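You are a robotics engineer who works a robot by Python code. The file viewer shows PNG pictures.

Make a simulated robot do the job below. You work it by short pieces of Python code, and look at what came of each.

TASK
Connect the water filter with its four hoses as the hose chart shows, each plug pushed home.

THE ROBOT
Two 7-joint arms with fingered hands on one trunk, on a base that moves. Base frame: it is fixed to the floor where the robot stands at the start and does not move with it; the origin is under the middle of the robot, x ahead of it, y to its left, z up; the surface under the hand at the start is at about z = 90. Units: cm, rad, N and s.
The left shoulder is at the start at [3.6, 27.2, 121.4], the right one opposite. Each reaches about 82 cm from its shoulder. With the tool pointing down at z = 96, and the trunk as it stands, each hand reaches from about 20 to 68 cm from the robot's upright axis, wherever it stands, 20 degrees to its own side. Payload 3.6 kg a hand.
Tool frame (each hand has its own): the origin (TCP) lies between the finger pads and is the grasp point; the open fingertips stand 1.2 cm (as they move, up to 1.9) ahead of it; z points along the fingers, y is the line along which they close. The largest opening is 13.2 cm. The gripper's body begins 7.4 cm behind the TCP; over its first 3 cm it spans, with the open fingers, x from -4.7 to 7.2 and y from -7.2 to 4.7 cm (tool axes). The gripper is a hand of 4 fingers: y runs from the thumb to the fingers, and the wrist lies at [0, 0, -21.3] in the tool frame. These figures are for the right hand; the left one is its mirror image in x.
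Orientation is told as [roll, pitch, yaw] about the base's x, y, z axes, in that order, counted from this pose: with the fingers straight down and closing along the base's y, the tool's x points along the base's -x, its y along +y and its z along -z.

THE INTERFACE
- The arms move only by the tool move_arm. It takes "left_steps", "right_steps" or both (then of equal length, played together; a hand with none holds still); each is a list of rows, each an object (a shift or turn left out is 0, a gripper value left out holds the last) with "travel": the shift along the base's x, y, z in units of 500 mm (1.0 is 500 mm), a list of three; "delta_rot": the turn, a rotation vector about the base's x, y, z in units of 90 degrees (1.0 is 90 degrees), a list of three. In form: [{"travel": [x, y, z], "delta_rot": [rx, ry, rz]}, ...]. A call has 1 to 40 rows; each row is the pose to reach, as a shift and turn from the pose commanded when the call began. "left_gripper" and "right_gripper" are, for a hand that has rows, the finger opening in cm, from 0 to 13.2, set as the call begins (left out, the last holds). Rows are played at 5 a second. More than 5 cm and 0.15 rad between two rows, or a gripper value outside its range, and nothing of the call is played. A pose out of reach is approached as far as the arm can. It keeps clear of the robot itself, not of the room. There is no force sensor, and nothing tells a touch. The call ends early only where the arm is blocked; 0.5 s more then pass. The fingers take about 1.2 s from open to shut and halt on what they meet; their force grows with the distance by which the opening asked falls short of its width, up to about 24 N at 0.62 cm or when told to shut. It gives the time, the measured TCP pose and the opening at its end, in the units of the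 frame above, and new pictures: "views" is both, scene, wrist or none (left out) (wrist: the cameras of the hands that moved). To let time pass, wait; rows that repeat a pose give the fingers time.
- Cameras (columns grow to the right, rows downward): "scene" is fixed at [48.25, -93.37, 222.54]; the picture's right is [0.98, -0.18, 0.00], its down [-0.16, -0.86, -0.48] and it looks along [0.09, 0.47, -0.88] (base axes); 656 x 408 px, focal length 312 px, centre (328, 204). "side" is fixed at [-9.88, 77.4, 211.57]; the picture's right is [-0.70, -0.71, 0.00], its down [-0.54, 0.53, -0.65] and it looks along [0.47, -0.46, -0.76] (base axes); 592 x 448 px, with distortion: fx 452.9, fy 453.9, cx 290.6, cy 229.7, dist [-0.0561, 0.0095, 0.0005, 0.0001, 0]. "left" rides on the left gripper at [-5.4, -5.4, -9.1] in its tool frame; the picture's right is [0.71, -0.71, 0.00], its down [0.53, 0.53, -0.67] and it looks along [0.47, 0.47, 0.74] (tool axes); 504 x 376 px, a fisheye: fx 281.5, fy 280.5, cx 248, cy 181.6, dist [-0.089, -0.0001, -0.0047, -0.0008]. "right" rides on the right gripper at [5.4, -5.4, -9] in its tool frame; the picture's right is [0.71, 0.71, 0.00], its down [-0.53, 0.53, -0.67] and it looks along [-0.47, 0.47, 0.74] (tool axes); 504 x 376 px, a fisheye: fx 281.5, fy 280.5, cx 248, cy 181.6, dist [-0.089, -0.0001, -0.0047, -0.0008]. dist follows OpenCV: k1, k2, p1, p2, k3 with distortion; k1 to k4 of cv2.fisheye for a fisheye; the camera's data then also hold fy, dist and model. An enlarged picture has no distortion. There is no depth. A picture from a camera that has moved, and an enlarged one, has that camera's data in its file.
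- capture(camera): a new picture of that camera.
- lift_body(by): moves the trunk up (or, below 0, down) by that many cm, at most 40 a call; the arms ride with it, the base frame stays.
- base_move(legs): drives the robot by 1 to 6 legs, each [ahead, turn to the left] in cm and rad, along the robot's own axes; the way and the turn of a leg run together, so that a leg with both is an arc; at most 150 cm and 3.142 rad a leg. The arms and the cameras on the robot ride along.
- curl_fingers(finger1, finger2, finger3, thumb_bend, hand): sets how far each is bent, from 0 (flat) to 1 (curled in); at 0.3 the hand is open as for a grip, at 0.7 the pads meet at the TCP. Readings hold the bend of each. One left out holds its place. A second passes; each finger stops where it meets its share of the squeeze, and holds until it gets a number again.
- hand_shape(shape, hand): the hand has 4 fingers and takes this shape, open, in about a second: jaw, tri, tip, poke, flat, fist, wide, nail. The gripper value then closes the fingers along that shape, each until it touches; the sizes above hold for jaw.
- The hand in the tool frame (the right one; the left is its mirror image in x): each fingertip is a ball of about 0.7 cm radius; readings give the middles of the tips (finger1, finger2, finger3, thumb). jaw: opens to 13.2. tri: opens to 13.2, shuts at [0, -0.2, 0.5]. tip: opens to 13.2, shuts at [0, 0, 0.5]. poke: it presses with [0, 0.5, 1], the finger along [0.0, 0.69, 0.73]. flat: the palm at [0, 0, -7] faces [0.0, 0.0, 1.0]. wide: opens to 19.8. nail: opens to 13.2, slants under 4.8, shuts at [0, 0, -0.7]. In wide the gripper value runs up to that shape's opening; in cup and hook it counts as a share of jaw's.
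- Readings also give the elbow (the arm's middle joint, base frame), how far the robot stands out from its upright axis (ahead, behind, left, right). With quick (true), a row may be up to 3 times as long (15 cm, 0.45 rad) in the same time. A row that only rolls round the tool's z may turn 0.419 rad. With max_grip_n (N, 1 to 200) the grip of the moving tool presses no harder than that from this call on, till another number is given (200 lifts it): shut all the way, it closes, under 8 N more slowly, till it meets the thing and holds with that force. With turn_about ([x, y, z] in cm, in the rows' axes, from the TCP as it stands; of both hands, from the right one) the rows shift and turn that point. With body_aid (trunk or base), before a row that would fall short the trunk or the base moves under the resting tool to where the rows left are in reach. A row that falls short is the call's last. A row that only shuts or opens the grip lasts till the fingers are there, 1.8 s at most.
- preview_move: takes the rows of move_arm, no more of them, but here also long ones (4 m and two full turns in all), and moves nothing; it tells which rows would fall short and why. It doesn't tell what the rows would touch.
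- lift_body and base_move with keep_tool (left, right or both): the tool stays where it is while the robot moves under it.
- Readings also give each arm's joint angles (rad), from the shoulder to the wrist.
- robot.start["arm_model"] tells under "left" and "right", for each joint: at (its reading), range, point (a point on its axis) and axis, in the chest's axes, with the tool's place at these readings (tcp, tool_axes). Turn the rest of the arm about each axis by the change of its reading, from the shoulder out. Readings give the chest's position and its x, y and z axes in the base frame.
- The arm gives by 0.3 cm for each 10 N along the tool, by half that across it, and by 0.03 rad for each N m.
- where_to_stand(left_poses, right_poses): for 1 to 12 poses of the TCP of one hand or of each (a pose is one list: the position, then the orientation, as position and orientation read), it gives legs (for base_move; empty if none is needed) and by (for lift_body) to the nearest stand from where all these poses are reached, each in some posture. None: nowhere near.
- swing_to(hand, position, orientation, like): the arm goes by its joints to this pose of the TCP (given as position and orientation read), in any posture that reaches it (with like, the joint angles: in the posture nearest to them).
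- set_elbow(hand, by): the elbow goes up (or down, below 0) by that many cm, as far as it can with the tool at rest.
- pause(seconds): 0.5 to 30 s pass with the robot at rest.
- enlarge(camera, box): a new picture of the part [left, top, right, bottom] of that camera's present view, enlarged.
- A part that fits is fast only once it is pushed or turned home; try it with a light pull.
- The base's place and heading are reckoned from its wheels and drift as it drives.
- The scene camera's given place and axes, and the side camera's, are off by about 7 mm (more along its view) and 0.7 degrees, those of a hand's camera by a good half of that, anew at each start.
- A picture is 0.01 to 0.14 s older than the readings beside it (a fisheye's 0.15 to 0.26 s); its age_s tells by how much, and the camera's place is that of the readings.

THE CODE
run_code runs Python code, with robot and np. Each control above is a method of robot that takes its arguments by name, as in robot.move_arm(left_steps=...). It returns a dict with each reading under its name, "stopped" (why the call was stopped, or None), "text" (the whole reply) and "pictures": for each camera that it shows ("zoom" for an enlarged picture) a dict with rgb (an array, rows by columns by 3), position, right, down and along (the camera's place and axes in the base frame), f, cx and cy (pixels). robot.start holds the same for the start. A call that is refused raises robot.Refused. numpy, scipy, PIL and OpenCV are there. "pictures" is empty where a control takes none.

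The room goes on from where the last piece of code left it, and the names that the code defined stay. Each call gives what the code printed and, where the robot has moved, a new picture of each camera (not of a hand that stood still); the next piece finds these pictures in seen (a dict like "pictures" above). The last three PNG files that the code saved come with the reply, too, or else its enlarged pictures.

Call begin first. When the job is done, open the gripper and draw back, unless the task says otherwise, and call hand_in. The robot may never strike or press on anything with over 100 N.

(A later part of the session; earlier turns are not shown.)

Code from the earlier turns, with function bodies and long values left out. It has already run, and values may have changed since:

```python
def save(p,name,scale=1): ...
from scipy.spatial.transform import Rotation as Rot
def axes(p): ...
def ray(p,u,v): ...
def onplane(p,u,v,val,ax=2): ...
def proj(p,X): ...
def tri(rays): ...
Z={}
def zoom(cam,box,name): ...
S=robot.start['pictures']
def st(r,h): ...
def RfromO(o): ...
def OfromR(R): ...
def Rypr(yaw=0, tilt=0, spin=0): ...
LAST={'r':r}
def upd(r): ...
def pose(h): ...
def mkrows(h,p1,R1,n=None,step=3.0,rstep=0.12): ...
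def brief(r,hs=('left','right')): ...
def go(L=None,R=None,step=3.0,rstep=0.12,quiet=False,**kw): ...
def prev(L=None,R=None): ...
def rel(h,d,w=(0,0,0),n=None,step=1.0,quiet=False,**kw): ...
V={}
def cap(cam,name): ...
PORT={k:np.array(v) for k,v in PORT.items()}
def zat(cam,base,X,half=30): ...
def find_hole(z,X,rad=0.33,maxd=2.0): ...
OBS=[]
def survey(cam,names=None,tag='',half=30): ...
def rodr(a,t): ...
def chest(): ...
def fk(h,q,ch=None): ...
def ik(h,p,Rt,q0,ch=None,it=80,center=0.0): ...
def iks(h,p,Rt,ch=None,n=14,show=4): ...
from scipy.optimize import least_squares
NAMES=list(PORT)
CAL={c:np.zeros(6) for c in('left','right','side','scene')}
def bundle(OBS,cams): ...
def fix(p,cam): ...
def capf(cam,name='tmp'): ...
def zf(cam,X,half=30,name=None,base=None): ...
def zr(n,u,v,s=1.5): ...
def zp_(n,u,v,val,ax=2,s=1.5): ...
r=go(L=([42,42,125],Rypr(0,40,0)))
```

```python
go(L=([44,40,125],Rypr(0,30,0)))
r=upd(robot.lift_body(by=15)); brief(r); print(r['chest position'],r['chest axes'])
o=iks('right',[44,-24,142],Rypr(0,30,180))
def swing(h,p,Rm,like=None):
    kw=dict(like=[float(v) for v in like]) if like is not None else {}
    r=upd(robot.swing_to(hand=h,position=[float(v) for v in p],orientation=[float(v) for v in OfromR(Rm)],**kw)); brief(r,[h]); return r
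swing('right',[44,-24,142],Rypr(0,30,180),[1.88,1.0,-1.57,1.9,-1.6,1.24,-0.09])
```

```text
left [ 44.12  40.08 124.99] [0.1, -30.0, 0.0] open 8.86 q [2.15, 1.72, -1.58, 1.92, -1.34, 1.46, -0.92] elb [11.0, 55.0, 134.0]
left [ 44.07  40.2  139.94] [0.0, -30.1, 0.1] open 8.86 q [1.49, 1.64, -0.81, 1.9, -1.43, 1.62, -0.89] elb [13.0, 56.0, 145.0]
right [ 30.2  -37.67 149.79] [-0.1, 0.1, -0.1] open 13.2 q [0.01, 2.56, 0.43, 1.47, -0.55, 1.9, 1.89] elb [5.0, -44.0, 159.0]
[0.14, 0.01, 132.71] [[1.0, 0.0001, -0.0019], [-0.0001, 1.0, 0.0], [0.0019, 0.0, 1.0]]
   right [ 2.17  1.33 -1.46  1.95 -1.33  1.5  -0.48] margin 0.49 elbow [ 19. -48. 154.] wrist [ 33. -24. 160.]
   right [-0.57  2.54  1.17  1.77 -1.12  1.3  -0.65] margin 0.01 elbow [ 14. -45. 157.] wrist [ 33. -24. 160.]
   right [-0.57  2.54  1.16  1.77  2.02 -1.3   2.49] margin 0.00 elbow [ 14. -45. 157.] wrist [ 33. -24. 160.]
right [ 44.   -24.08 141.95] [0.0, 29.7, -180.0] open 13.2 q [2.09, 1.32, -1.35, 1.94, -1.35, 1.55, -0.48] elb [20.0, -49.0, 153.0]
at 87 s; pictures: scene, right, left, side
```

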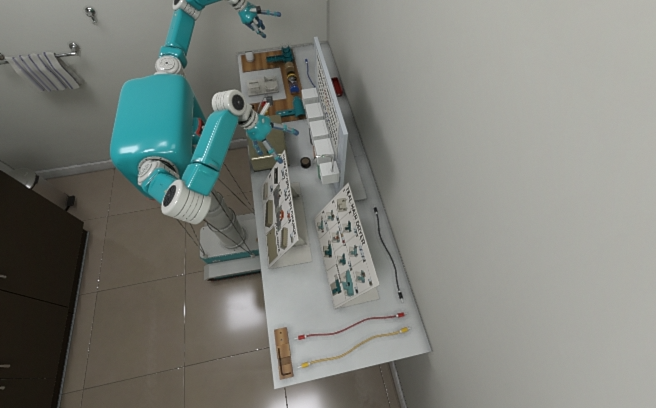

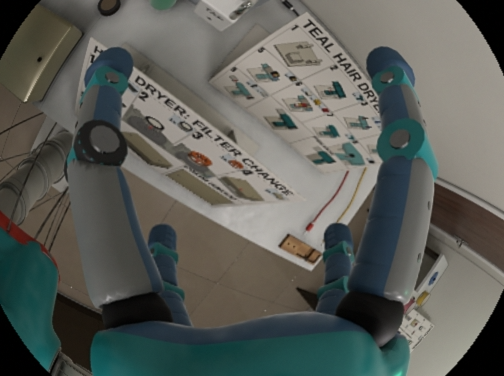

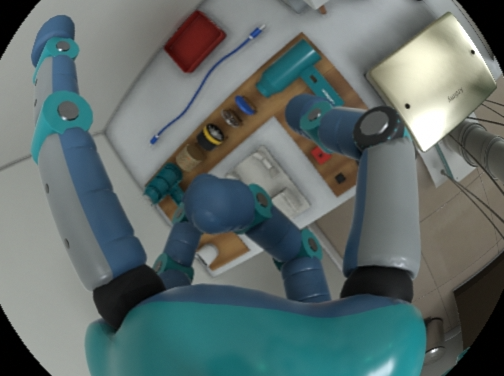

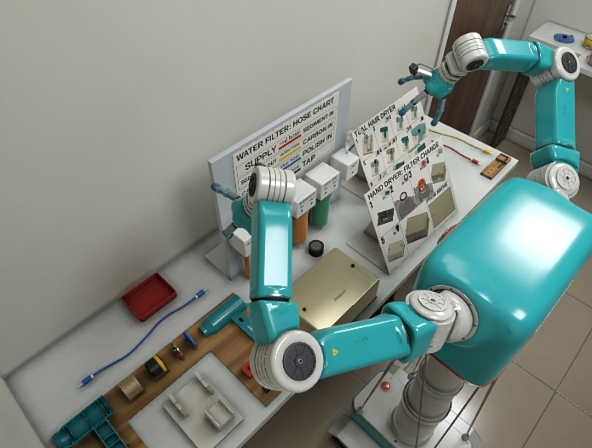

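```python
go(L=([42,48,140],Rypr(0,30,0)),R=([45,2,138],Rypr(0,40,180)))
r=upd(robot.lift_body(by=-10)); brief(r)
upd(robot.hand_shape(shape='tip',hand='right'))
for i,(p,Rm) in enumerate([([48,4,121],Rypr(0,50,180)),([49,6,117],Rypr(0,55,180)),([48,4,119],Rypr(0,55,135)),([48,5,119],Rypr(0,50,90)),([48,5,119],Rypr(0,45,45)),([48,5,120],Rypr(0,45,135)),([48,6,119],Rypr(0,58,225)),([48,14,119],Rypr(10,55,180))]):
    go(R=(p,Rm)); upd(robot.pause(seconds=0.5)); survey('right',tag='c%d'%i)
    if i in (1,4): save(V['tmp'],'p%d.png'%i,2)
P_,C_=bundle(OBS,['left','right'])
```

```text
left [ 41.88  47.89 140.2 ] [0.0, -30.1, 0.1] open 8.86 q [1.36, 1.84, -0.78, 1.82, -1.33, 1.54, -1.14] elb [7.0, 57.0, 145.0]
right [ 45.02   2.   138.14] [-0.1, 40.3, -179.9] open 13.2 q [2.23, 0.56, -1.45, 1.69, -1.59, 1.46, 0.04] elb [27.0, -27.0, 156.0]
left [ 42.05  47.86 130.31] [0.0, -30.2, 0.1] open 8.86 q [1.04, 1.79, -0.4, 1.8, -1.37, 1.61, -1.13] elb [8.0, 57.0, 134.0]
right [ 45.03   2.01 128.24] [-0.2, 40.3, -179.9] open 13.2 q [2.12, 0.54, -1.29, 1.7, -1.69, 1.6, 0.04] elb [30.0, -27.0, 143.0]
right [ 47.87   3.89 121.11] [0.2, 50.0, 179.8] open 13.19 q [2.04, 0.44, -1.45, 1.76, -1.98, 1.52, 0.24] elb [32.0, -24.0, 140.0]
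right c0 {'CO': ([13.25, 109.73], np.float64(0.92)), 'SI': ([6.59, 109.85], np.float64(0.77)), 'SO': ([2.01, 109.94], np.float64(0.71)), 'PI': ([-4.49, 110.07], np.float64(0.71)), 'PO': ([-8.99, 110.14], np.float64(0.71)), 'TA': ([-17.95, 110.33], np.float64(0.68))}
right [ 49.07   6.1  116.88] [0.2, 55.1, -179.7] open 13.19 q [2.0, 0.33, -1.54, 1.73, -2.14, 1.5, 0.34] elb [33.0, -22.0, 137.0]
right c1 {'CO': ([13.33, 109.65], np.float64(0.88)), 'SI': ([6.69, 109.73], np.float64(0.73)), 'SO': ([2.1, 109.78], np.float64(0.71)), 'PI': ([-4.41, 109.87], np.float64(0.72)), 'PO': ([-8.93, 109.91], np.float64(0.74))}
right [ 47.98   3.94 118.94] [-45.8, 35.2, 119.5] open 13.19 q [1.88, 0.4, -1.37, 1.83, -2.22, 1.65, 1.04] elb [34.0, -25.0, 135.0]
right c2 {'SU': ([27.54, 109.34], np.float64(0.98)), 'CO': ([13.34, 109.6], np.float64(0.78)), 'SI': ([6.7, 109.71], np.float64(0.72)), 'SO': ([2.1, 109.78], np.float64(0.71)), 'PI': ([-4.46, 109.89], np.float64(0.77)), 'PO': ([-9.03, 109.93], np.float64(0.83))}
right [ 48.08   4.97 118.99] [-49.8, -0.3, 90.4] open 13.19 q [1.76, 0.33, -1.19, 1.74, -2.25, 1.75, 1.67] elb [34.0, -24.0, 131.0]
right c3 {'CI': ([18.09, 109.67], np.float64(0.73)), 'CO': ([13.49, 109.72], np.float64(0.71)), 'SI': ([6.9, 109.77], np.float64(0.73)), 'SO': ([2.3, 109.8], np.float64(0.78)), 'PI': ([-4.28, 109.87], np.float64(0.92))}
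right [ 48.08   4.95 119.03] [-35.0, -29.9, 54.3] open 13.19 q [1.73, 0.31, -1.12, 1.68, -2.2, 1.78, 2.39] elb [35.0, -24.0, 130.0]
right c4 {'SU': ([27.28, 109.53], np.float64(0.66)), 'CI': ([18.02, 109.61], np.float64(0.7)), 'CO': ([13.43, 109.66], np.float64(0.72)), 'SI': ([6.84, 109.71], np.float64(0.76)), 'SO': ([2.24, 109.75], np.float64(0.83))}
right [ 48.06   4.92 120.08] [-35.4, 30.4, 125.4] open 13.19 q [1.94, 0.39, -1.33, 1.68, -2.0, 1.59, 0.92] elb [33.0, -24.0, 137.0]
right c5 {'SU': ([27.52, 109.45], np.float64(0.97)), 'CO': ([13.33, 109.73], np.float64(0.76)), 'SI': ([6.7, 109.82], np.float64(0.7)), 'SO': ([2.11, 109.89], np.float64(0.69)), 'PI': ([-4.42, 110.0], np.float64(0.77)), 'PO': ([-8.97, 110.05], np.float64(0.83))}
right [ 47.78   6.13 118.95] [48.9, 36.8, -117.3] open 13.19 q [2.14, 0.34, -1.63, 1.78, -2.08, 1.44, -0.35] elb [30.0, -21.0, 141.0]
right c6 {'SI': ([6.69, 110.17], np.float64(0.78)), 'SO': ([2.15, 110.18], np.float64(0.74)), 'PI': ([-4.31, 110.21], np.float64(0.7)), 'PO': ([-8.8, 110.22], np.float64(0.7))}
right [ 48.09  14.09 119.15] [-0.3, 54.7, -170.5] open 13.19 q [2.03, 0.19, -1.46, 1.54, -2.14, 1.4, 0.16] elb [31.0, -18.0, 137.0]
right c7 {'CI': ([17.85, 109.85], np.float64(0.78)), 'CO': ([13.28, 109.91], np.float64(0.73)), 'SI': ([6.78, 109.99], np.float64(0.71)), 'SO': ([2.28, 110.04], np.float64(0.73)), 'PI': ([-4.12, 110.11], np.float64(0.75))}
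rms 0.009583861529867328 max 0.054609921717033376
SU [ 57.84  27.34 109.92]
CI [ 58.09  18.03 109.94]
CO [ 58.21  13.43 109.95]
SI [ 58.39   6.83 109.96]
SO [ 58.52   2.23 109.96]
PI [ 58.7   -4.36 109.97]
PO [ 58.84  -8.96 109.96]
TA [ 59.13 -18.25 109.92]
left [-0.17  0.4   0.  ] [ 0.12  0.05 -0.48]
right [-0.12 -0.24 -0.22] [-0.43 -0.06  0.3 ]
view rms 0.03905830093187117 0.04510678726520396
at 111 s; pictures: scene, right, left, side, p1.png, p4.png
```

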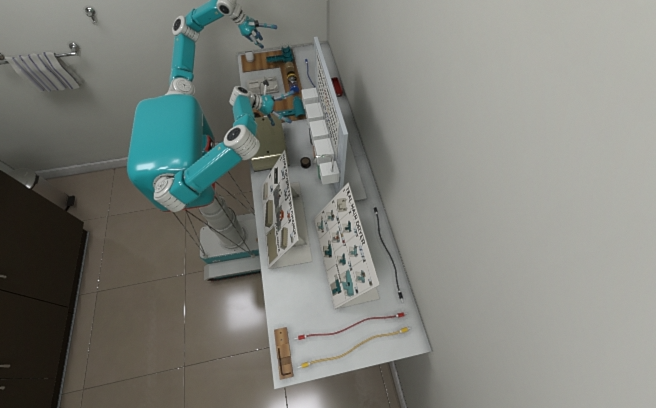

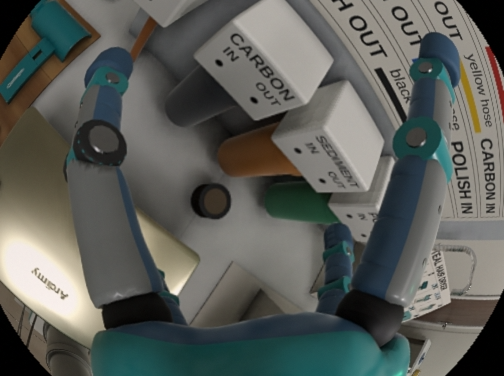

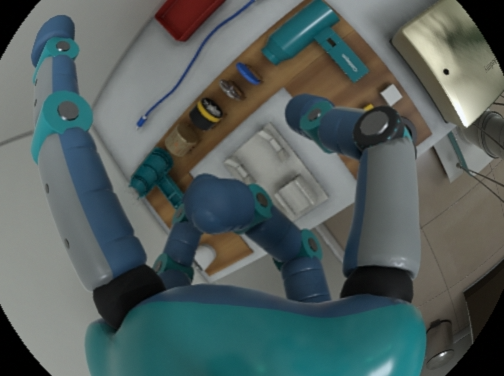

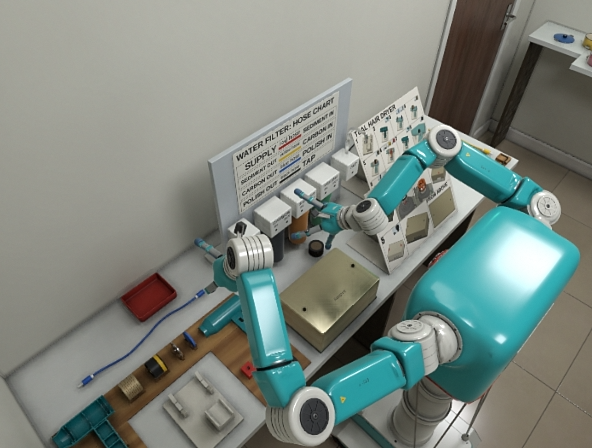

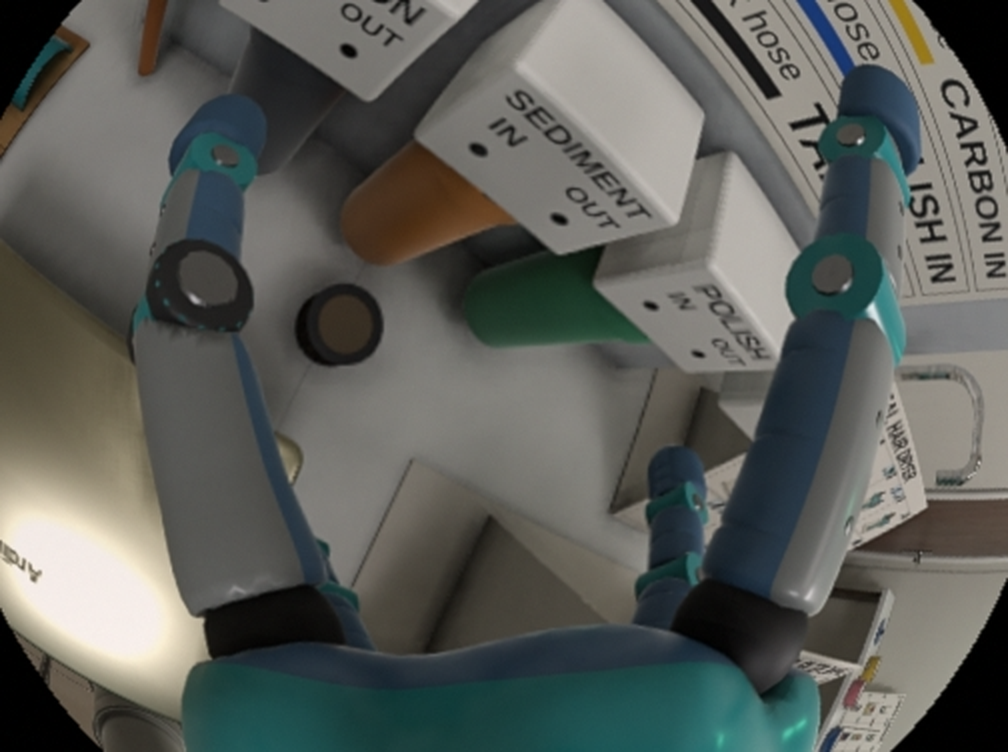

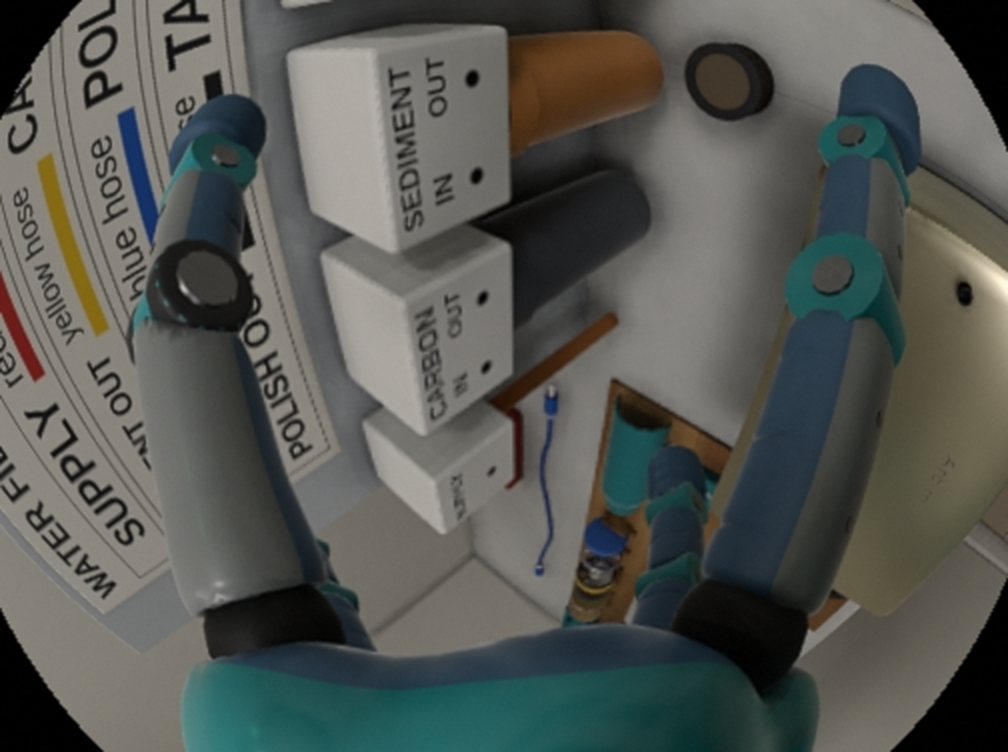

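```python
CAL['left'],CAL['right']=C_[0].copy(),C_[1].copy()
for k,p in zip(NAMES,P_): PORT[k]=p.copy(); PORT[k][2]=109.96
PORT['TA']=np.array([59.09,-18.25,109.96])
PORT0={k:v.copy() for k,v in PORT.items()}
# head corners seen in the right camera (face plane known)
pr=capf('right','r_heads')
def onface(o,d,P=None):
    P=P or PORT; u=P['SU']-P['PO']; u[2]=0; u/=np.linalg.norm(u); n=np.array([u[1],-u[0],0]); return o+d*((P['SI']-o)@n)/(d@n)
for nm,uv in dict(ctl=(225,17),ctr=(307,95),cbr=(268,121),cbl=(194,55),str_=(312,193)).items(): print(nm,onface(*ray(pr,*uv)))
go(R=([42,0,135],Rypr(0,40,180)))
go(L=([40,50,135],Rypr(0,30,0)),R=([42,-25,142],Rypr(0,30,180)))
upd(robot.pause(seconds=0.5))
base=capf('side'); SO_=[]
for k in PORT:
    z=zat('side',base,PORT[k],22); 
    b=find_hole(z,PORT[k],maxd=2.2)
    if b is not None:
        o,d=ray(z,b[1][0]+.5,b[1][1]+.5); SO_.append((k,o,d)); print(k,onface(o,d)-PORT[k])
zf('side',[58,5,110],75,'s1'); zf('scene',[58,5,110],60,'s2')
```

```text
ctl [ 58.01  20.71 114.22]
ctr [ 58.25  12.15 115.22]
cbr [ 58.28  10.99 109.36]
cbl [ 58.03  20.12 108.07]
str_ [ 58.57   0.28 106.96]
right [ 41.92   0.37 134.92] [0.1, 40.1, -179.8] open 13.19 q [2.21, 0.61, -1.18, 1.67, -1.58, 1.72, -0.03] elb [28.0, -28.0, 146.0]
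left [ 40.11  49.79 134.94] [0.2, -29.7, 0.0] open 8.86 q [1.16, 1.74, -0.33, 1.67, -1.39, 1.82, -1.2] elb [10.0, 57.0, 134.0]
right [ 42.06 -25.35 142.05] [0.0, 30.1, -179.9] open 13.19 q [2.17, 1.26, -1.15, 1.68, -1.29, 1.83, -0.6] elb [20.0, -47.0, 144.0]
CI [ 0.03 -1.49 -3.63]
CO [ 0.05 -1.65 -3.78]
SI [ 0.05 -1.84 -3.86]
SO [ 0.05 -2.03 -4.01]
PI [ 0.06 -2.26 -4.13]
at 116 s; pictures: scene, right, left, side, s1.png, s2.png
```

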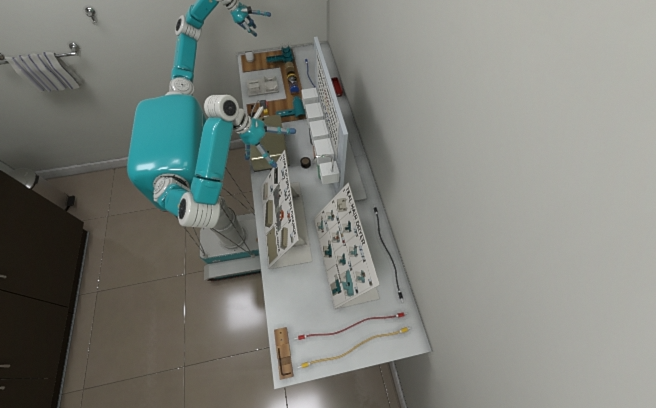

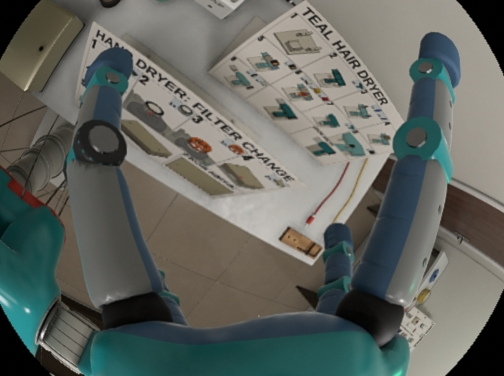

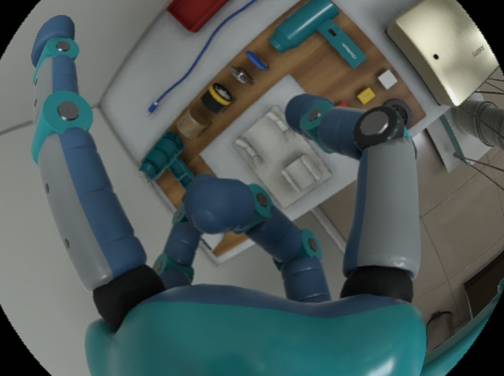

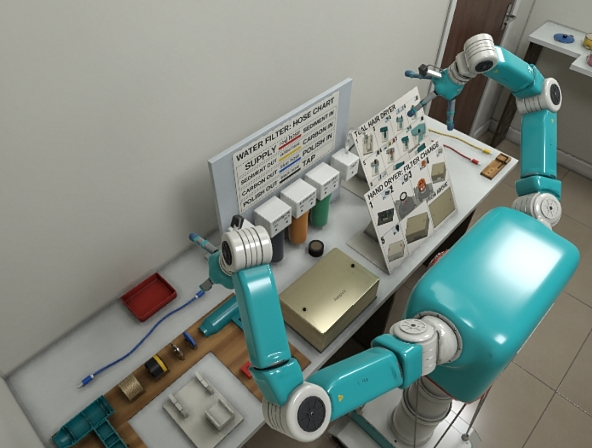

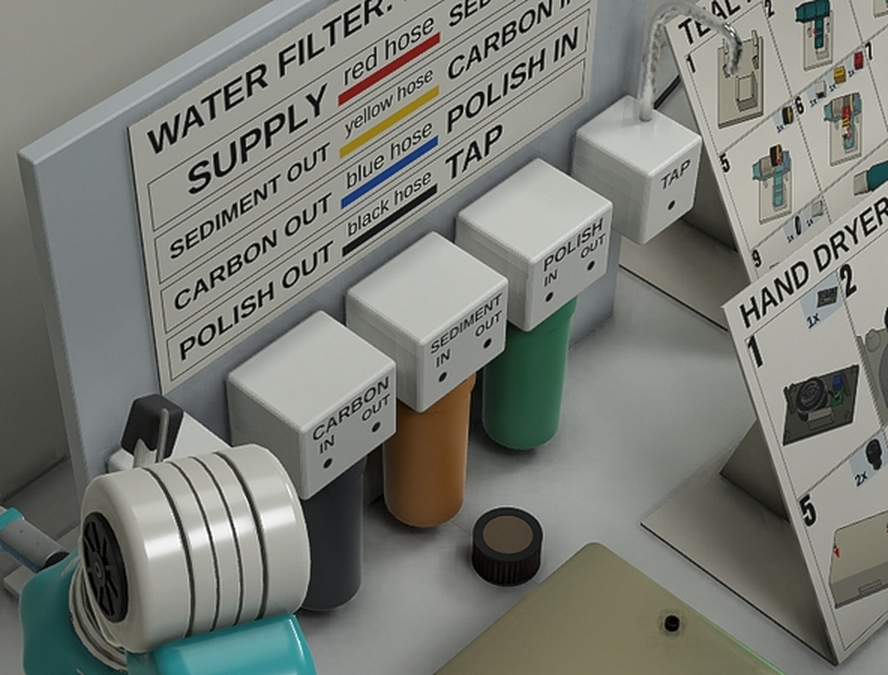

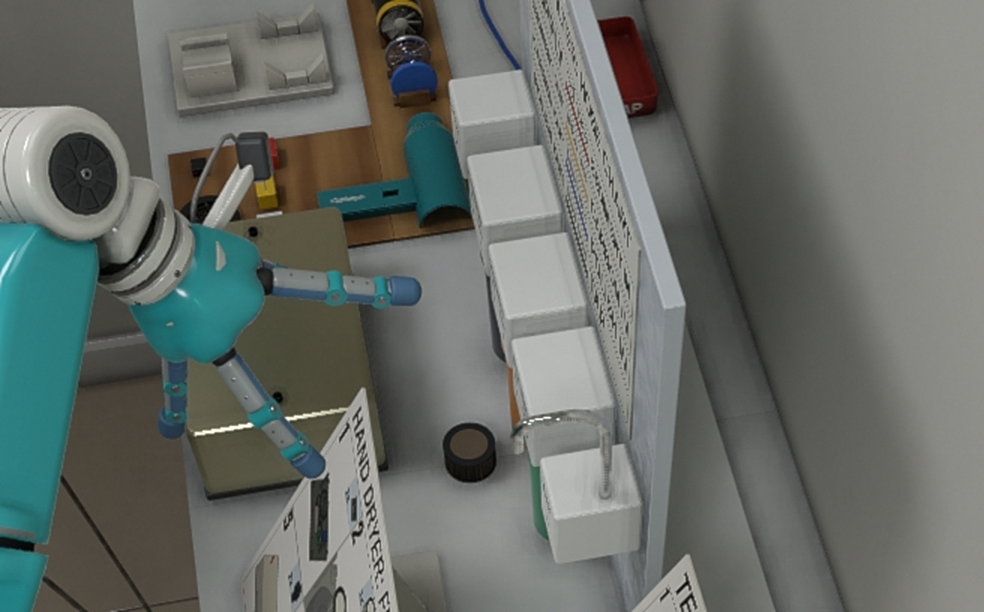

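```python
def fitcam(cam,pairs):
    # pairs: (raw ray o,d, X)
    A=axes(S[cam])
    def res(c):
        out=[]
        for o,d,X in pairs:
            oo=o+c[:3]@A; dd=Rot.from_rotvec(c[3:]).apply(A@d)@A; out+=list(np.cross(X-oo,dd)/0.08)
        return np.r_[out,c[:3]/0.8,c[3:]/0.012]
    s=least_squares(res,np.zeros(6)); print(cam,s.x[:3],np.degrees(s.x[3:]),'res',np.linalg.norm(s.fun[:-6].reshape(-1,3),axis=1)*0.08); return s.x
RAW=dict(Z)
pairs=[(o,d,PORT[k]) for k,o,d in SO_]+[(*ray(RAW['ports'],162.5,312),PORT['SU']),(*ray(RAW['ta1'],399/1.5,592/1.5),PORT['TA']),(*ray(RAW['b'],366,145),np.array([67.75,42.66,90.75]))]
CAL['side']=fitcam('side',pairs)
s1=fix(RAW['s1'],'side'); ta1=fix(RAW['ta1'],'side')
cor={}
for nm,uv in dict(c_tl=(303,432),c_tr=(396,358),c_bl=(308,500),s_tl=(420,352),s_tr=(508,279),p_tl=(527,274),p_tr=(611,203),t_tl=(648,181),t_tr=(701,138),t_bl=(642,244)).items():
    cor[nm]=onface(*ray(s1,uv[0]/1.5,uv[1]/1.5)); print(nm,cor[nm])
pairs=[(*ray(RAW['s2'],u/1.5,v/1.5),cor[k]) for k,(u,v) in dict(c_tl=(467,154),s_tl=(488,242),p_tl=(512,337),t_tl=(540,459),t_tr=(551,520)).items()]
pairs.append((*ray(RAW['ta2'],511/1.5,384/1.5),PORT['TA']))
CAL['scene']=fitcam('scene',pairs)
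s2=fix(RAW['s2'],'scene'); ta2=fix(RAW['ta2'],'scene')
def T2(a,ua,b,ub,sa=1.5,sb=1.5): return tri([ray(a,ua[0]/sa,ua[1]/sa),ray(b,ub[0]/sb,ub[1]/sb)])
print('spout outlet',T2(ta1,(530,305),ta2,(449,248)))
print('spout base',T2(ta1,(345,405),ta2,(625,338)))
print('spout top',T2(ta1,(440,178),ta2,(550,180)))
print('sign1 TL',T2(s1,(724,304),s2,(360,390)))
print('sign2 TL',T2(ta1,(383,210),ta2,(791,458)))
print('sign1 foot rear',T2(s1,(641,524),s2,(440,553)))
print('box screw',T2(s1,(672,624),s2,(279,396)))
print('knob',T2(s1,(508,533),s2,(469,442)))
print('tap head back',T2(ta1,(195,435),ta2,(668,238)))
Ss,Sc=fix(S['side'],'side'),fix(S['scene'],'scene')
print('sign1 TR',T2(Ss,(441,140),Sc,(298,243),1,1),'sign2 TR',T2(Ss,(417,87),Sc,(379,283),1,1))
sc1=fix(RAW['sc1'],'scene')
for n,(u,v) in dict(r1=(229,300),r2=(432,255),y1=(236,358),y2=(438,286),k1=(381,41),k2=(431,215),c1=(174,405),c2=(495,329),c3=(143,130),s2foot=(387,220),s2front=(297,241),s1foot=(250,146),blk=(190,333)).items(): print(n,onplane(sc1,u,v,90.5))
print('left corner',onplane(Ss,8,378,90),onplane(Sc,238,52,90),'wall base',onplane(Sc,100,166,0))
```

```text
side [-0.05 -0.69 -0.81] [ 0.38 -0.45 -0.4 ] res [0.02 0.02 0.02 0.01 0.   0.03 0.01 0.04]
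c_tl [ 58.03  20.12 114.76]
c_tr [ 58.26  11.5  115.29]
c_bl [ 58.03  19.99 107.82]
s_tl [ 58.33   9.18 114.17]
s_tr [ 58.57   0.39 114.98]
p_tl [ 58.62  -1.64 114.08]
p_tr [ 58.87 -10.6  115.01]
t_tl [ 58.99 -14.83 114.47]
t_tr [ 59.15 -20.91 114.89]
t_bl [ 58.99 -15.04 108.11]
scene [ 0.   -1.91  1.11] [-0.58  0.16 -0.37] res [0.16 0.23 0.18 0.14 0.4  0.29]
spout outlet (array([ 56.59, -19.96, 123.09]), [0.007613432548001082, 0.007613432548013126])
spout base (array([ 63.58, -19.76, 114.94]), [0.016858642557996, 0.01685864255802102])
spout top (array([ 60.62, -19.68, 126.16]), [0.07679315367828926, 0.07679315367832945])
sign1 TL (array([ 45.41,  -7.  , 116.66]), [0.16606554880727095, 0.16606554880729396])
sign2 TL (array([ 68.75, -27.51, 116.56]), [0.01693670786175782, 0.016936707861723452])
sign1 foot rear (array([49.88, -6.98, 89.74]), [0.08476870905876384, 0.0847687090587637])
box screw (array([ 37.04,   5.91, 101.02]), [0.06509474585298335, 0.06509474585300304])
knob (array([54.51,  3.29, 93.2 ]), [0.024133666518065647, 0.024133666518091033])
tap head back (array([ 66.3 , -14.98, 114.7 ]), [0.015531402871374727, 0.015531402871352691])
sign1 TR (array([ 45.44, -48.85, 115.04]), [0.1711446361367015, 0.17114463613668623]) sign2 TR (array([ 70.36, -68.68, 116.83]), [0.4503603175183382, 0.4503603175183359])
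r1 [ 41.18 -78.09  90.5 ]
r2 [ 81.84 -76.91  90.5 ]
y1 [ 41.12 -88.09  90.5 ]
y2 [ 81.36 -82.64  90.5 ]
k1 [ 83.57 -28.97  90.5 ]
k2 [ 83.83 -69.38  90.5 ]
c1 [ 29.18 -93.55  90.5 ]
c2 [ 89.77 -91.78  90.5 ]
c3 [ 27.43 -41.15  90.5 ]
s2foot [ 74.75 -68.8   90.5 ]
s2front [ 56.01 -69.66  90.5 ]
s1foot [ 49.71 -48.68  90.5 ]
blk [ 33.22 -82.48  90.5 ]
left corner [83.5  99.98 90.  ] [23.6 98.8 90. ] wall base [-116.42   95.94   -0.  ]
at 116 s; pictures: none, as the robot has not moved
```

```python
for i in range(2): r=upd(robot.curl_fingers(finger1=0,finger3=1.0,hand='right'))
r=upd(robot.curl_fingers(finger2=0.58,thumb_bend=0.58,hand='right'))
go(L=([45,20,135],Rypr(0,35,0)),R=([45,-20,135],Rypr(0,35,180)))
def drive(legs,**kw):
    r=upd(robot.base_move(legs=[[float(a),float(b)] for a,b in legs],**kw)); print('base',r['robot x, y, heading'],r['stopped'],'out',r['stands out']); return r
drive([[-45,0]])
TR=[]
def rec():
    r=LAST['r']; b=r['robot x, y, heading']; c=np.array(r['chest position'])-[b[0],b[1],0]; a=np.array(r['chest axes'])
    TR.append((r['trunk travel left (down, up)'][0],c[0],c[2],np.arcsin(-a[0][2]))); print(np.round(TR[-1],3),r['left_position'],r['stands out'])
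rec()
for by in (-8,-8,-8,-8):
    upd(robot.lift_body(by=by)); rec()
```

```text
left [ 44.82  20.12 134.99] [-0.1, -35.0, 0.1] open 8.86 q [1.9, 1.13, -0.97, 1.89, -1.53, 1.78, -0.38] elb [26.0, 45.0, 140.0]
right [ 45.22 -19.93 134.84] [0.3, 34.7, -179.9] open 9.12 q [2.08, 1.18, -1.23, 1.88, -1.44, 1.62, -0.39] elb [22.0, -45.0, 143.0]
base [-45.68, -0.45, 0.003] None out [53.5, 25.7, 52.1, 51.5]
[-50.6    0.5  122.84   0.01] [-0.55, 19.95, 135.1] [53.5, 25.7, 52.1, 51.5]
[-42.6    0.9  114.85   0.03] [-0.66, 19.8, 126.91] [53.3, 25.3, 51.8, 51.8]
[-34.6    1.75 106.93   0.07] [-0.62, 19.8, 119.06] [53.3, 25.6, 51.7, 51.5]
[-26.6    2.96  98.79   0.12] [-0.71, 19.81, 110.95] [53.4, 25.4, 51.7, 51.5]
[-18.6    4.57  91.08   0.2 ] [-0.61, 19.86, 103.12] [53.4, 25.4, 52.0, 51.7]
at 133 s; pictures: scene, right, left, side
```

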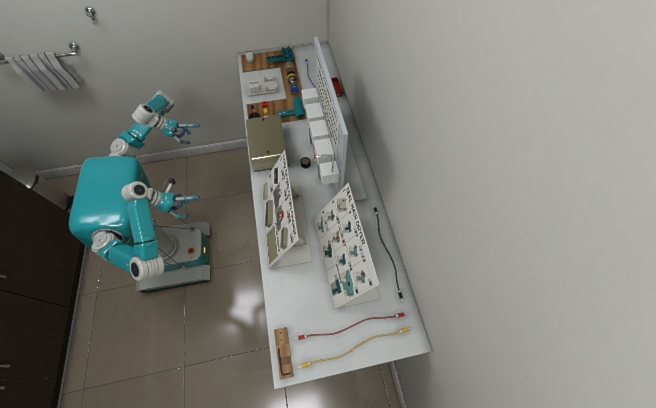

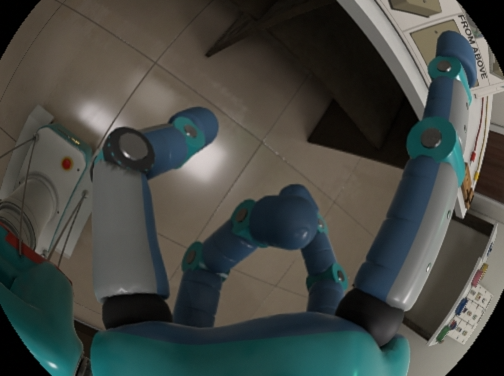

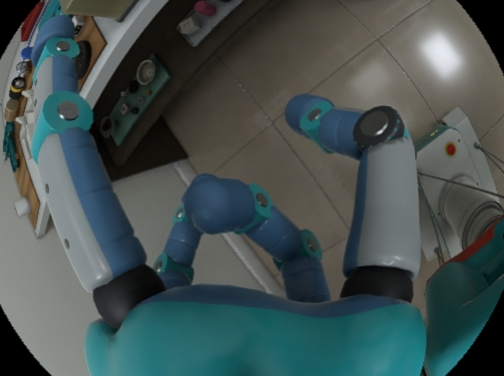

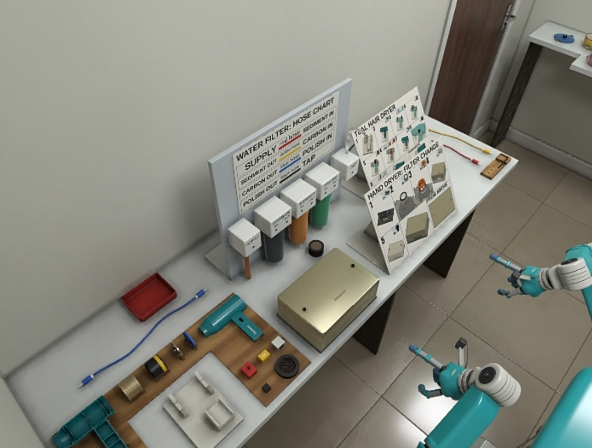

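```python
Sd=fix(seen['side'],'side'); Sn=fix(seen['scene'],'scene')
print('leg mid',onplane(Sd,376,353,0),'leg end',onplane(Sd,445,277,0),'other table leg',onplane(Sd,489,140,0),'far wall',onplane(Sd,560,190,0),onplane(Sd,510,150,0))
print('base corners',onplane(Sn,211,283,3),onplane(Sn,137,293,3),onplane(Sn,210,223,20),onplane(Sn,210,265,20))
print('cabinet',onplane(Sn,85,235,0),onplane(Sn,55,405,0))
upd(robot.lift_body(by=32)); rec()
zf('scene',[-45,0,20],60,'s2')
print(robot.where_to_stand(left_poses=[[41,-78,91]+OfromR(Rypr(180,38,0)).tolist()],right_poses=[[81.8,-77,91]+OfromR(Rypr(0,38,180)).tolist()])['text'])
```

```text
leg mid [ 34.91 -25.56   0.  ] leg end [ 36.83 -90.86   0.  ] other table leg [  84.56 -225.04    0.  ] far wall [  21.45 -211.19    0.  ] [  67.26 -225.79    0.  ]
base corners [-21.53 -23.66   3.  ] [-71.74 -21.84   3.  ] [-16.78  14.52  20.  ] [-16.74 -16.64  20.  ]
cabinet [-117.19   31.11    0.  ] [-114.41  -80.74    0.  ]
[-50.6    0.43 123.07   0.01] [-0.73, 19.96, 134.83] [53.4, 26.1, 51.6, 51.3]
legs: [[0.0, -0.675], [96.05, 0.0], [0.0, 0.414]]
by: -50.0
at 137 s; pictures: scene, right, left, side, s2.png
```

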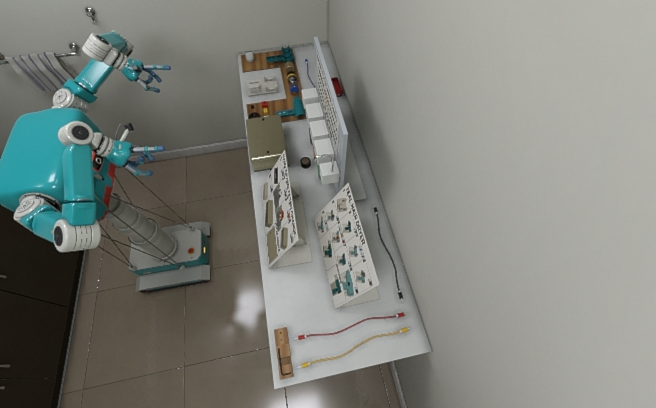

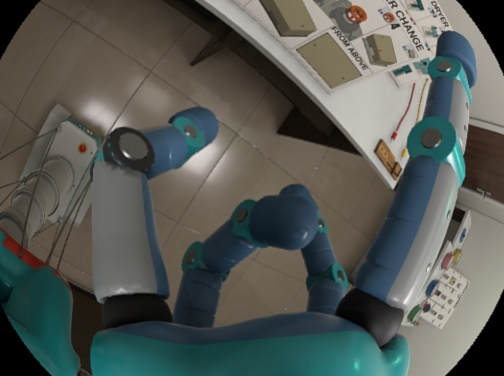

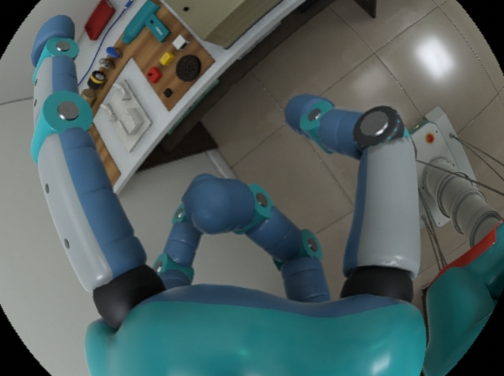

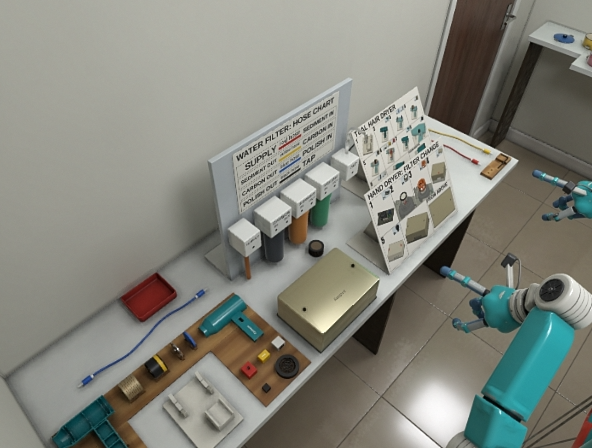

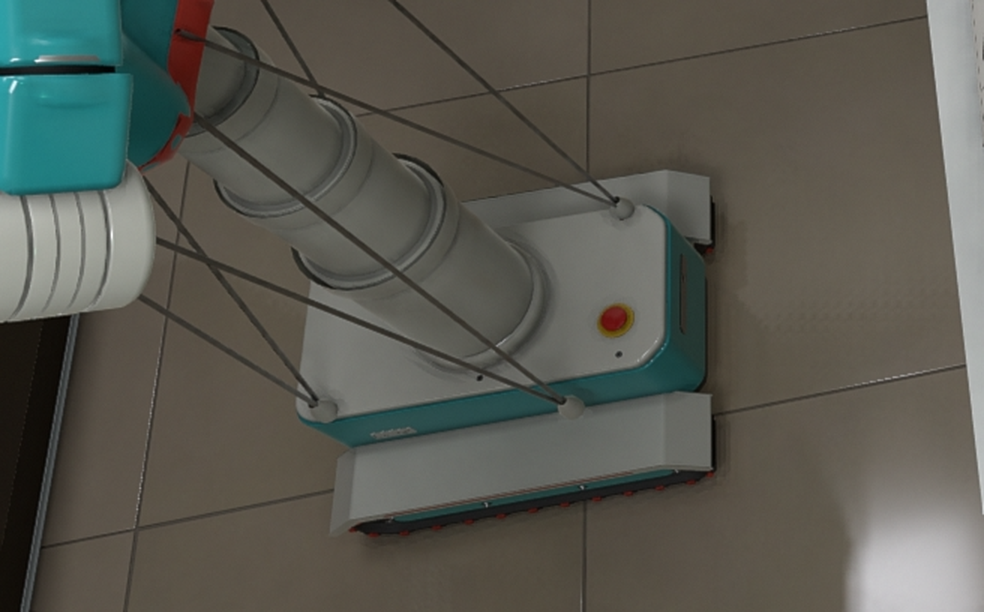

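```python
def chest_at(x,y,hd,z=117.8):
    zs=[91.08,98.79,106.93,114.85,122.84,132.7]; dx=np.interp(z,zs,[4.57,2.96,1.75,.9,.5,.5]); pit=np.interp(z,zs,[.2,.12,.07,.03,.01,0])
    Rz=Rot.from_euler('z',hd,degrees=True).as_matrix(); return np.array([x,y,z])+Rz@[dx,0,0],Rz@Rot.from_euler('y',pit).as_matrix()
for b in [(45,-123,90,112),(45,-123,90,105),(38,-126,78,110),(25,-122,55,110)]:
    ch=chest_at(*b); print(b)
    iks('left',[41.2,-78,91],Rypr(180,36,0),ch,n=10,show=2)
    iks('right',[81.8,-77,91],Rypr(0,36,180),ch,n=10,show=2)
    iks('right',[70,-77,91],Rypr(0,36,180),ch,n=10,show=2)
```

```text
(45, -123, 90, 112)
   left none
   right [ 1.8   1.01 -1.98  1.82 -1.65  1.55  1.11] margin 0.43 elbow [ 89. -92. 123.] wrist [ 69. -77. 108.]
   right [ 0.81 -0.35  0.51  1.81  1.86  1.9  -0.76] margin 0.03 elbow [ 61. -99.  91.] wrist [ 69. -77. 108.]
   right [ 1.9   0.68 -2.    1.7  -1.44  1.54  1.26] margin 0.45 elbow [ 79. -89. 124.] wrist [ 57. -77. 108.]
(45, -123, 90, 105)
   left none
   right [ 2.02  1.1  -2.01  1.88 -1.54  1.62  1.04] margin 0.36 elbow [ 89. -94. 121.] wrist [ 69. -77. 108.]
   right [ 2.01  1.1  -1.99  1.88  1.6  -1.63 -2.1 ] margin 0.35 elbow [ 89. -94. 120.] wrist [ 69. -77. 108.]
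   right none
(38, -126, 78, 110)
   left none
   right [ 1.8   0.79 -1.92  1.4  -1.66  1.51  0.73] margin 0.48 elbow [  82. -100.  120.] wrist [ 69. -77. 108.]
   right [ 1.79  0.79 -1.9   1.4   1.47 -1.52 -2.41] margin 0.46 elbow [  82. -100.  120.] wrist [ 69. -77. 108.]
   right [ 1.9   0.53 -1.96  1.36 -1.49  1.54  0.9 ] margin 0.44 elbow [ 74. -97. 121.] wrist [ 57. -77. 108.]
(25, -122, 55, 110)
   left none
   right [ 1.69  0.27 -1.73  0.53 -1.78  1.38  0.06] margin 0.48 elbow [  65. -105.  112.] wrist [ 69. -77. 108.]
   right [ 1.69 -0.24  1.72  0.53  1.19  1.22 -0.49] margin 0.15 elbow [  56. -103.  109.] wrist [ 69. -77. 108.]
   right [ 1.81  0.23 -1.82  0.87 -1.67  1.48  0.4 ] margin 0.51 elbow [  63. -105.  116.] wrist [ 57. -77. 108.]
   right [ 1.81  0.23 -1.8   0.87  1.45 -1.48 -2.74] margin 0.24 elbow [  63. -105.  115.] wrist [ 57. -77. 108.]
at 137 s; pictures: none, as the robot has not moved
```

```python
ch=chest_at(-2,-68,35,112); iks('right',[81.8,-77,91],Rypr(0,37,180),ch,n=10,show=2); iks('right',[81.4,-82.6,91],Rypr(15,37,180),ch,n=10,show=2)
def wrap(a): return (a+np.pi)%(2*np.pi)-np.pi
def base(): return np.array(LAST['r']['robot x, y, heading'],float)
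def drive_to(x,y,hd=None,back=False):
    b=base(); d=np.array([x,y])-b[:2]; a=np.arctan2(d[1],d[0]); L=np.linalg.norm(d)
    if back: a=wrap(a+np.pi); L=-L
    legs=[]
    if abs(wrap(a-b[2]))>0.01: legs.append([0,wrap(a-b[2])])
    legs.append([L,0])
    if hd is not None and abs(wrap(np.radians(hd)-a))>0.01: legs.append([0,wrap(np.radians(hd)-a)])
    return drive(legs)
drive_to(-41,-95.3,35)
```

```text
right [ 1.16  1.23 -1.18  1.24 -2.09  1.04 -0.52] margin 0.75 elbow [ 48. -97. 112.] wrist [ 69. -77. 108.]
   right [ 1.45  0.07  1.7   1.24  2.11  1.04 -2.06] margin 0.45 elbow [ 42. -68. 107.] wrist [ 69. -77. 108.]
   right [ 0.79  1.31 -0.69  1.29 -2.02  0.99 -1.01] margin 0.82 elbow [  45. -103.  109.] wrist [ 69. -86. 108.]
   right [ 1.2   1.44 -1.4   1.31  1.36 -0.73  2.25] margin 0.74 elbow [  46. -102.  116.] wrist [ 69. -86. 108.]
base [-41.38, -101.49, 0.554] None out [53.5, 26.0, 51.8, 51.1]
at 152 s; pictures: scene, right, left, side
```

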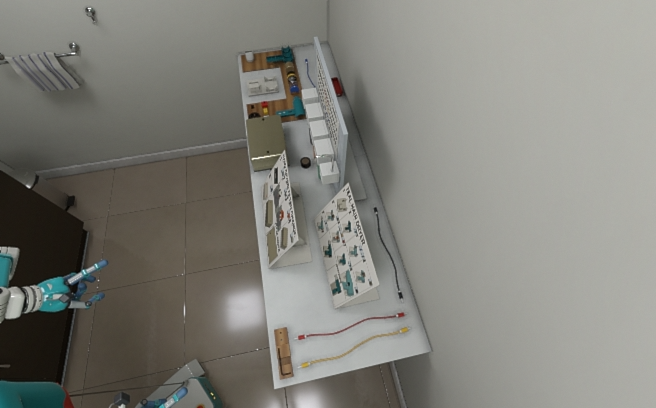

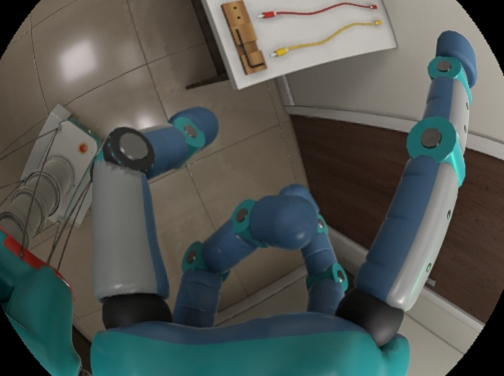

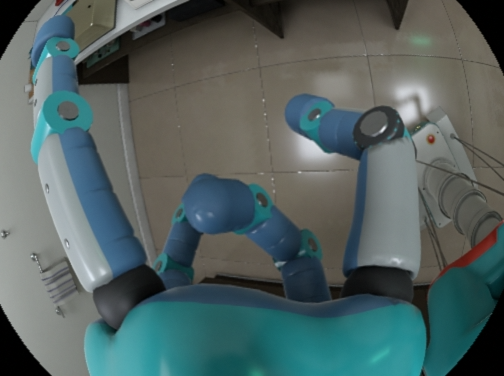

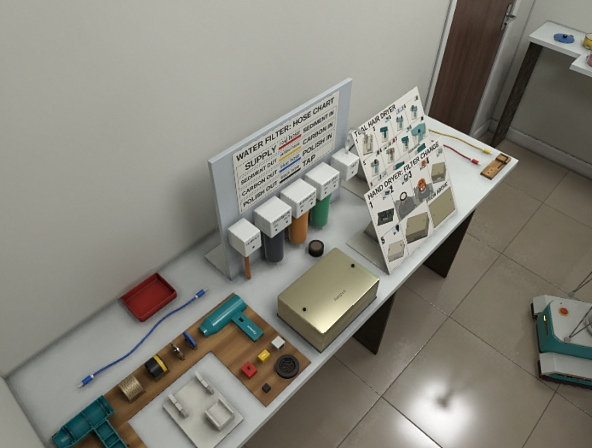

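```python
def fit2d(Pw,Po):
    Pw=np.array(Pw)[:,:2];Po=np.array(Po)[:,:2]; a=Pw-Pw.mean(0); b=Po-Po.mean(0)
    th=np.arctan2((a[:,0]*b[:,1]-a[:,1]*b[:,0]).sum(),(a*b).sum()); Rm=np.array([[np.cos(th),-np.sin(th)],[np.sin(th),np.cos(th)]])
    t=Po.mean(0)-Rm@Pw.mean(0); print('yaw',np.degrees(th),'shift at centre',Po.mean(0)-Pw.mean(0),'res',np.linalg.norm(Pw@Rm.T+t-Po,axis=1))
    return th,t
WT=[0.0,np.zeros(2)]
def w2o(X):
    X=np.array(X,float); th,t=WT; c,s=np.cos(th),np.sin(th); Y=X.copy(); Y[0]=c*X[0]-s*X[1]+t[0]; Y[1]=s*X[0]+c*X[1]+t[1]; return Y
def o2w(X):
    X=np.array(X,float); th,t=WT; c,s=np.cos(th),np.sin(th); Y=X.copy(); a,b=X[0]-t[0],X[1]-t[1]; Y[0]=c*a+s*b; Y[1]=-s*a+c*b; return Y
def basew(): b=base(); return np.r_[o2w(b[:2]),np.degrees(wrap(b[2]-WT[0]))]
upd(robot.pause(seconds=0.5)); pr=capf('right')
Po=[onplane(pr,u,v,z) for u,v,z in [(236,86,90),(398,46,90),(268,14,90.75),(281,52,90.75),(377,23,90.75)]]; print(np.array(Po))
WT[:]=fit2d([[29.2,-93.4],[89.9,-91.7],[41.2,-78.1],[41.1,-88.1],[81.4,-82.6]],Po); print(basew())
```

```text
[[ 24.84 -93.85  90.  ]
 [ 87.27 -93.64  90.  ]
 [ 37.65 -79.3   90.75]
 [ 37.59 -89.25  90.75]
 [ 77.2  -84.86  90.75]]
yaw -1.2814875057985111 shift at centre [-3.65 -1.4 ] res [0.66 1.16 0.17 0.19 0.7 ]
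[ -37.65 -102.44   33.2 ]
at 152 s; pictures: scene, right, left, side
```

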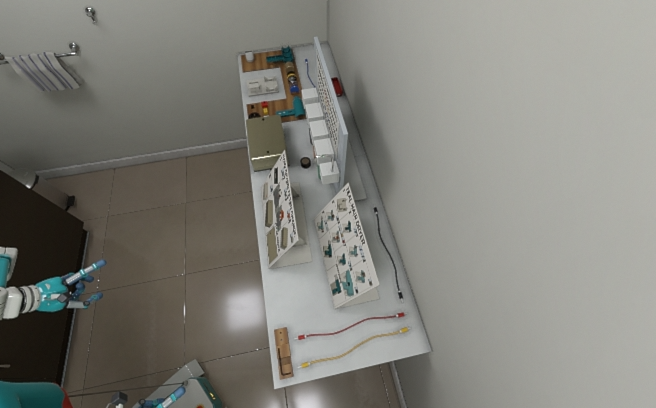

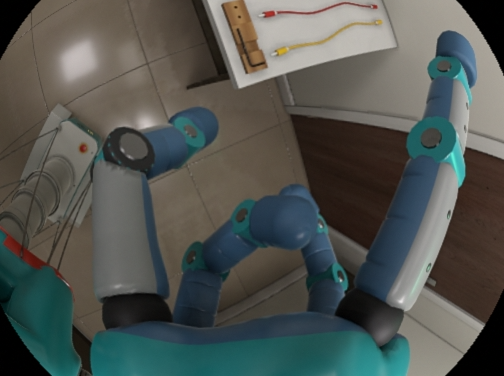

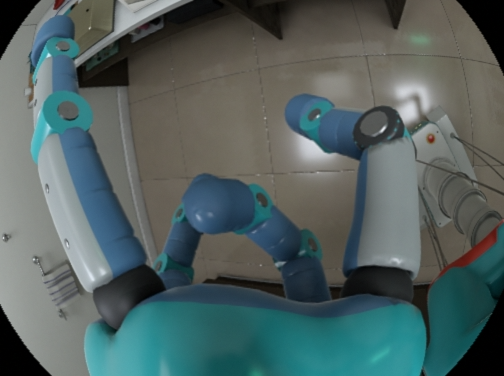

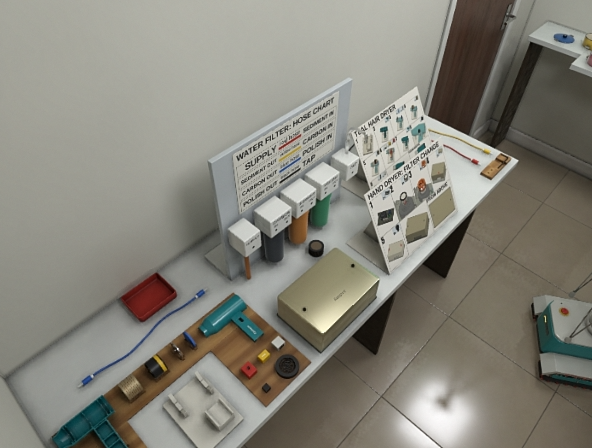

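```python
def drive_w(x,y,hd=None,back=False):
    p=w2o([x,y]); return drive_to(p[0],p[1],None if hd is None else hd+np.degrees(WT[0]),back)
drive_w(-3,-71,35); print(basew())
brief(LAST['r'])
r=rel('right',[3,0,0])
```

```text
base [-6.63, -70.53, 0.578] None out [53.5, 25.8, 51.8, 51.1]
[ -3.36 -70.47  34.4 ]
left [ 19.25 -28.76 134.92] [-0.3, -35.1, 33.2] open 8.86 q [1.76, 1.05, -0.76, 1.89, -1.61, 1.92, -0.38] elb [-9.0, -18.0, 137.0]
right [ 41.51 -62.29 134.72] [0.3, 34.5, -146.7] open 9.12 q [1.77, 1.03, -0.78, 1.87, -1.62, 1.92, -0.38] elb [40.0, -92.0, 137.0]
right [ 44.5  -62.23 134.67] [0.3, 34.4, -146.6] open 9.12 q [1.8, 1.09, -0.88, 1.8, -1.62, 1.82, -0.47] elb [40.0, -93.0, 138.0]
at 158 s; pictures: scene, right, left, side
```

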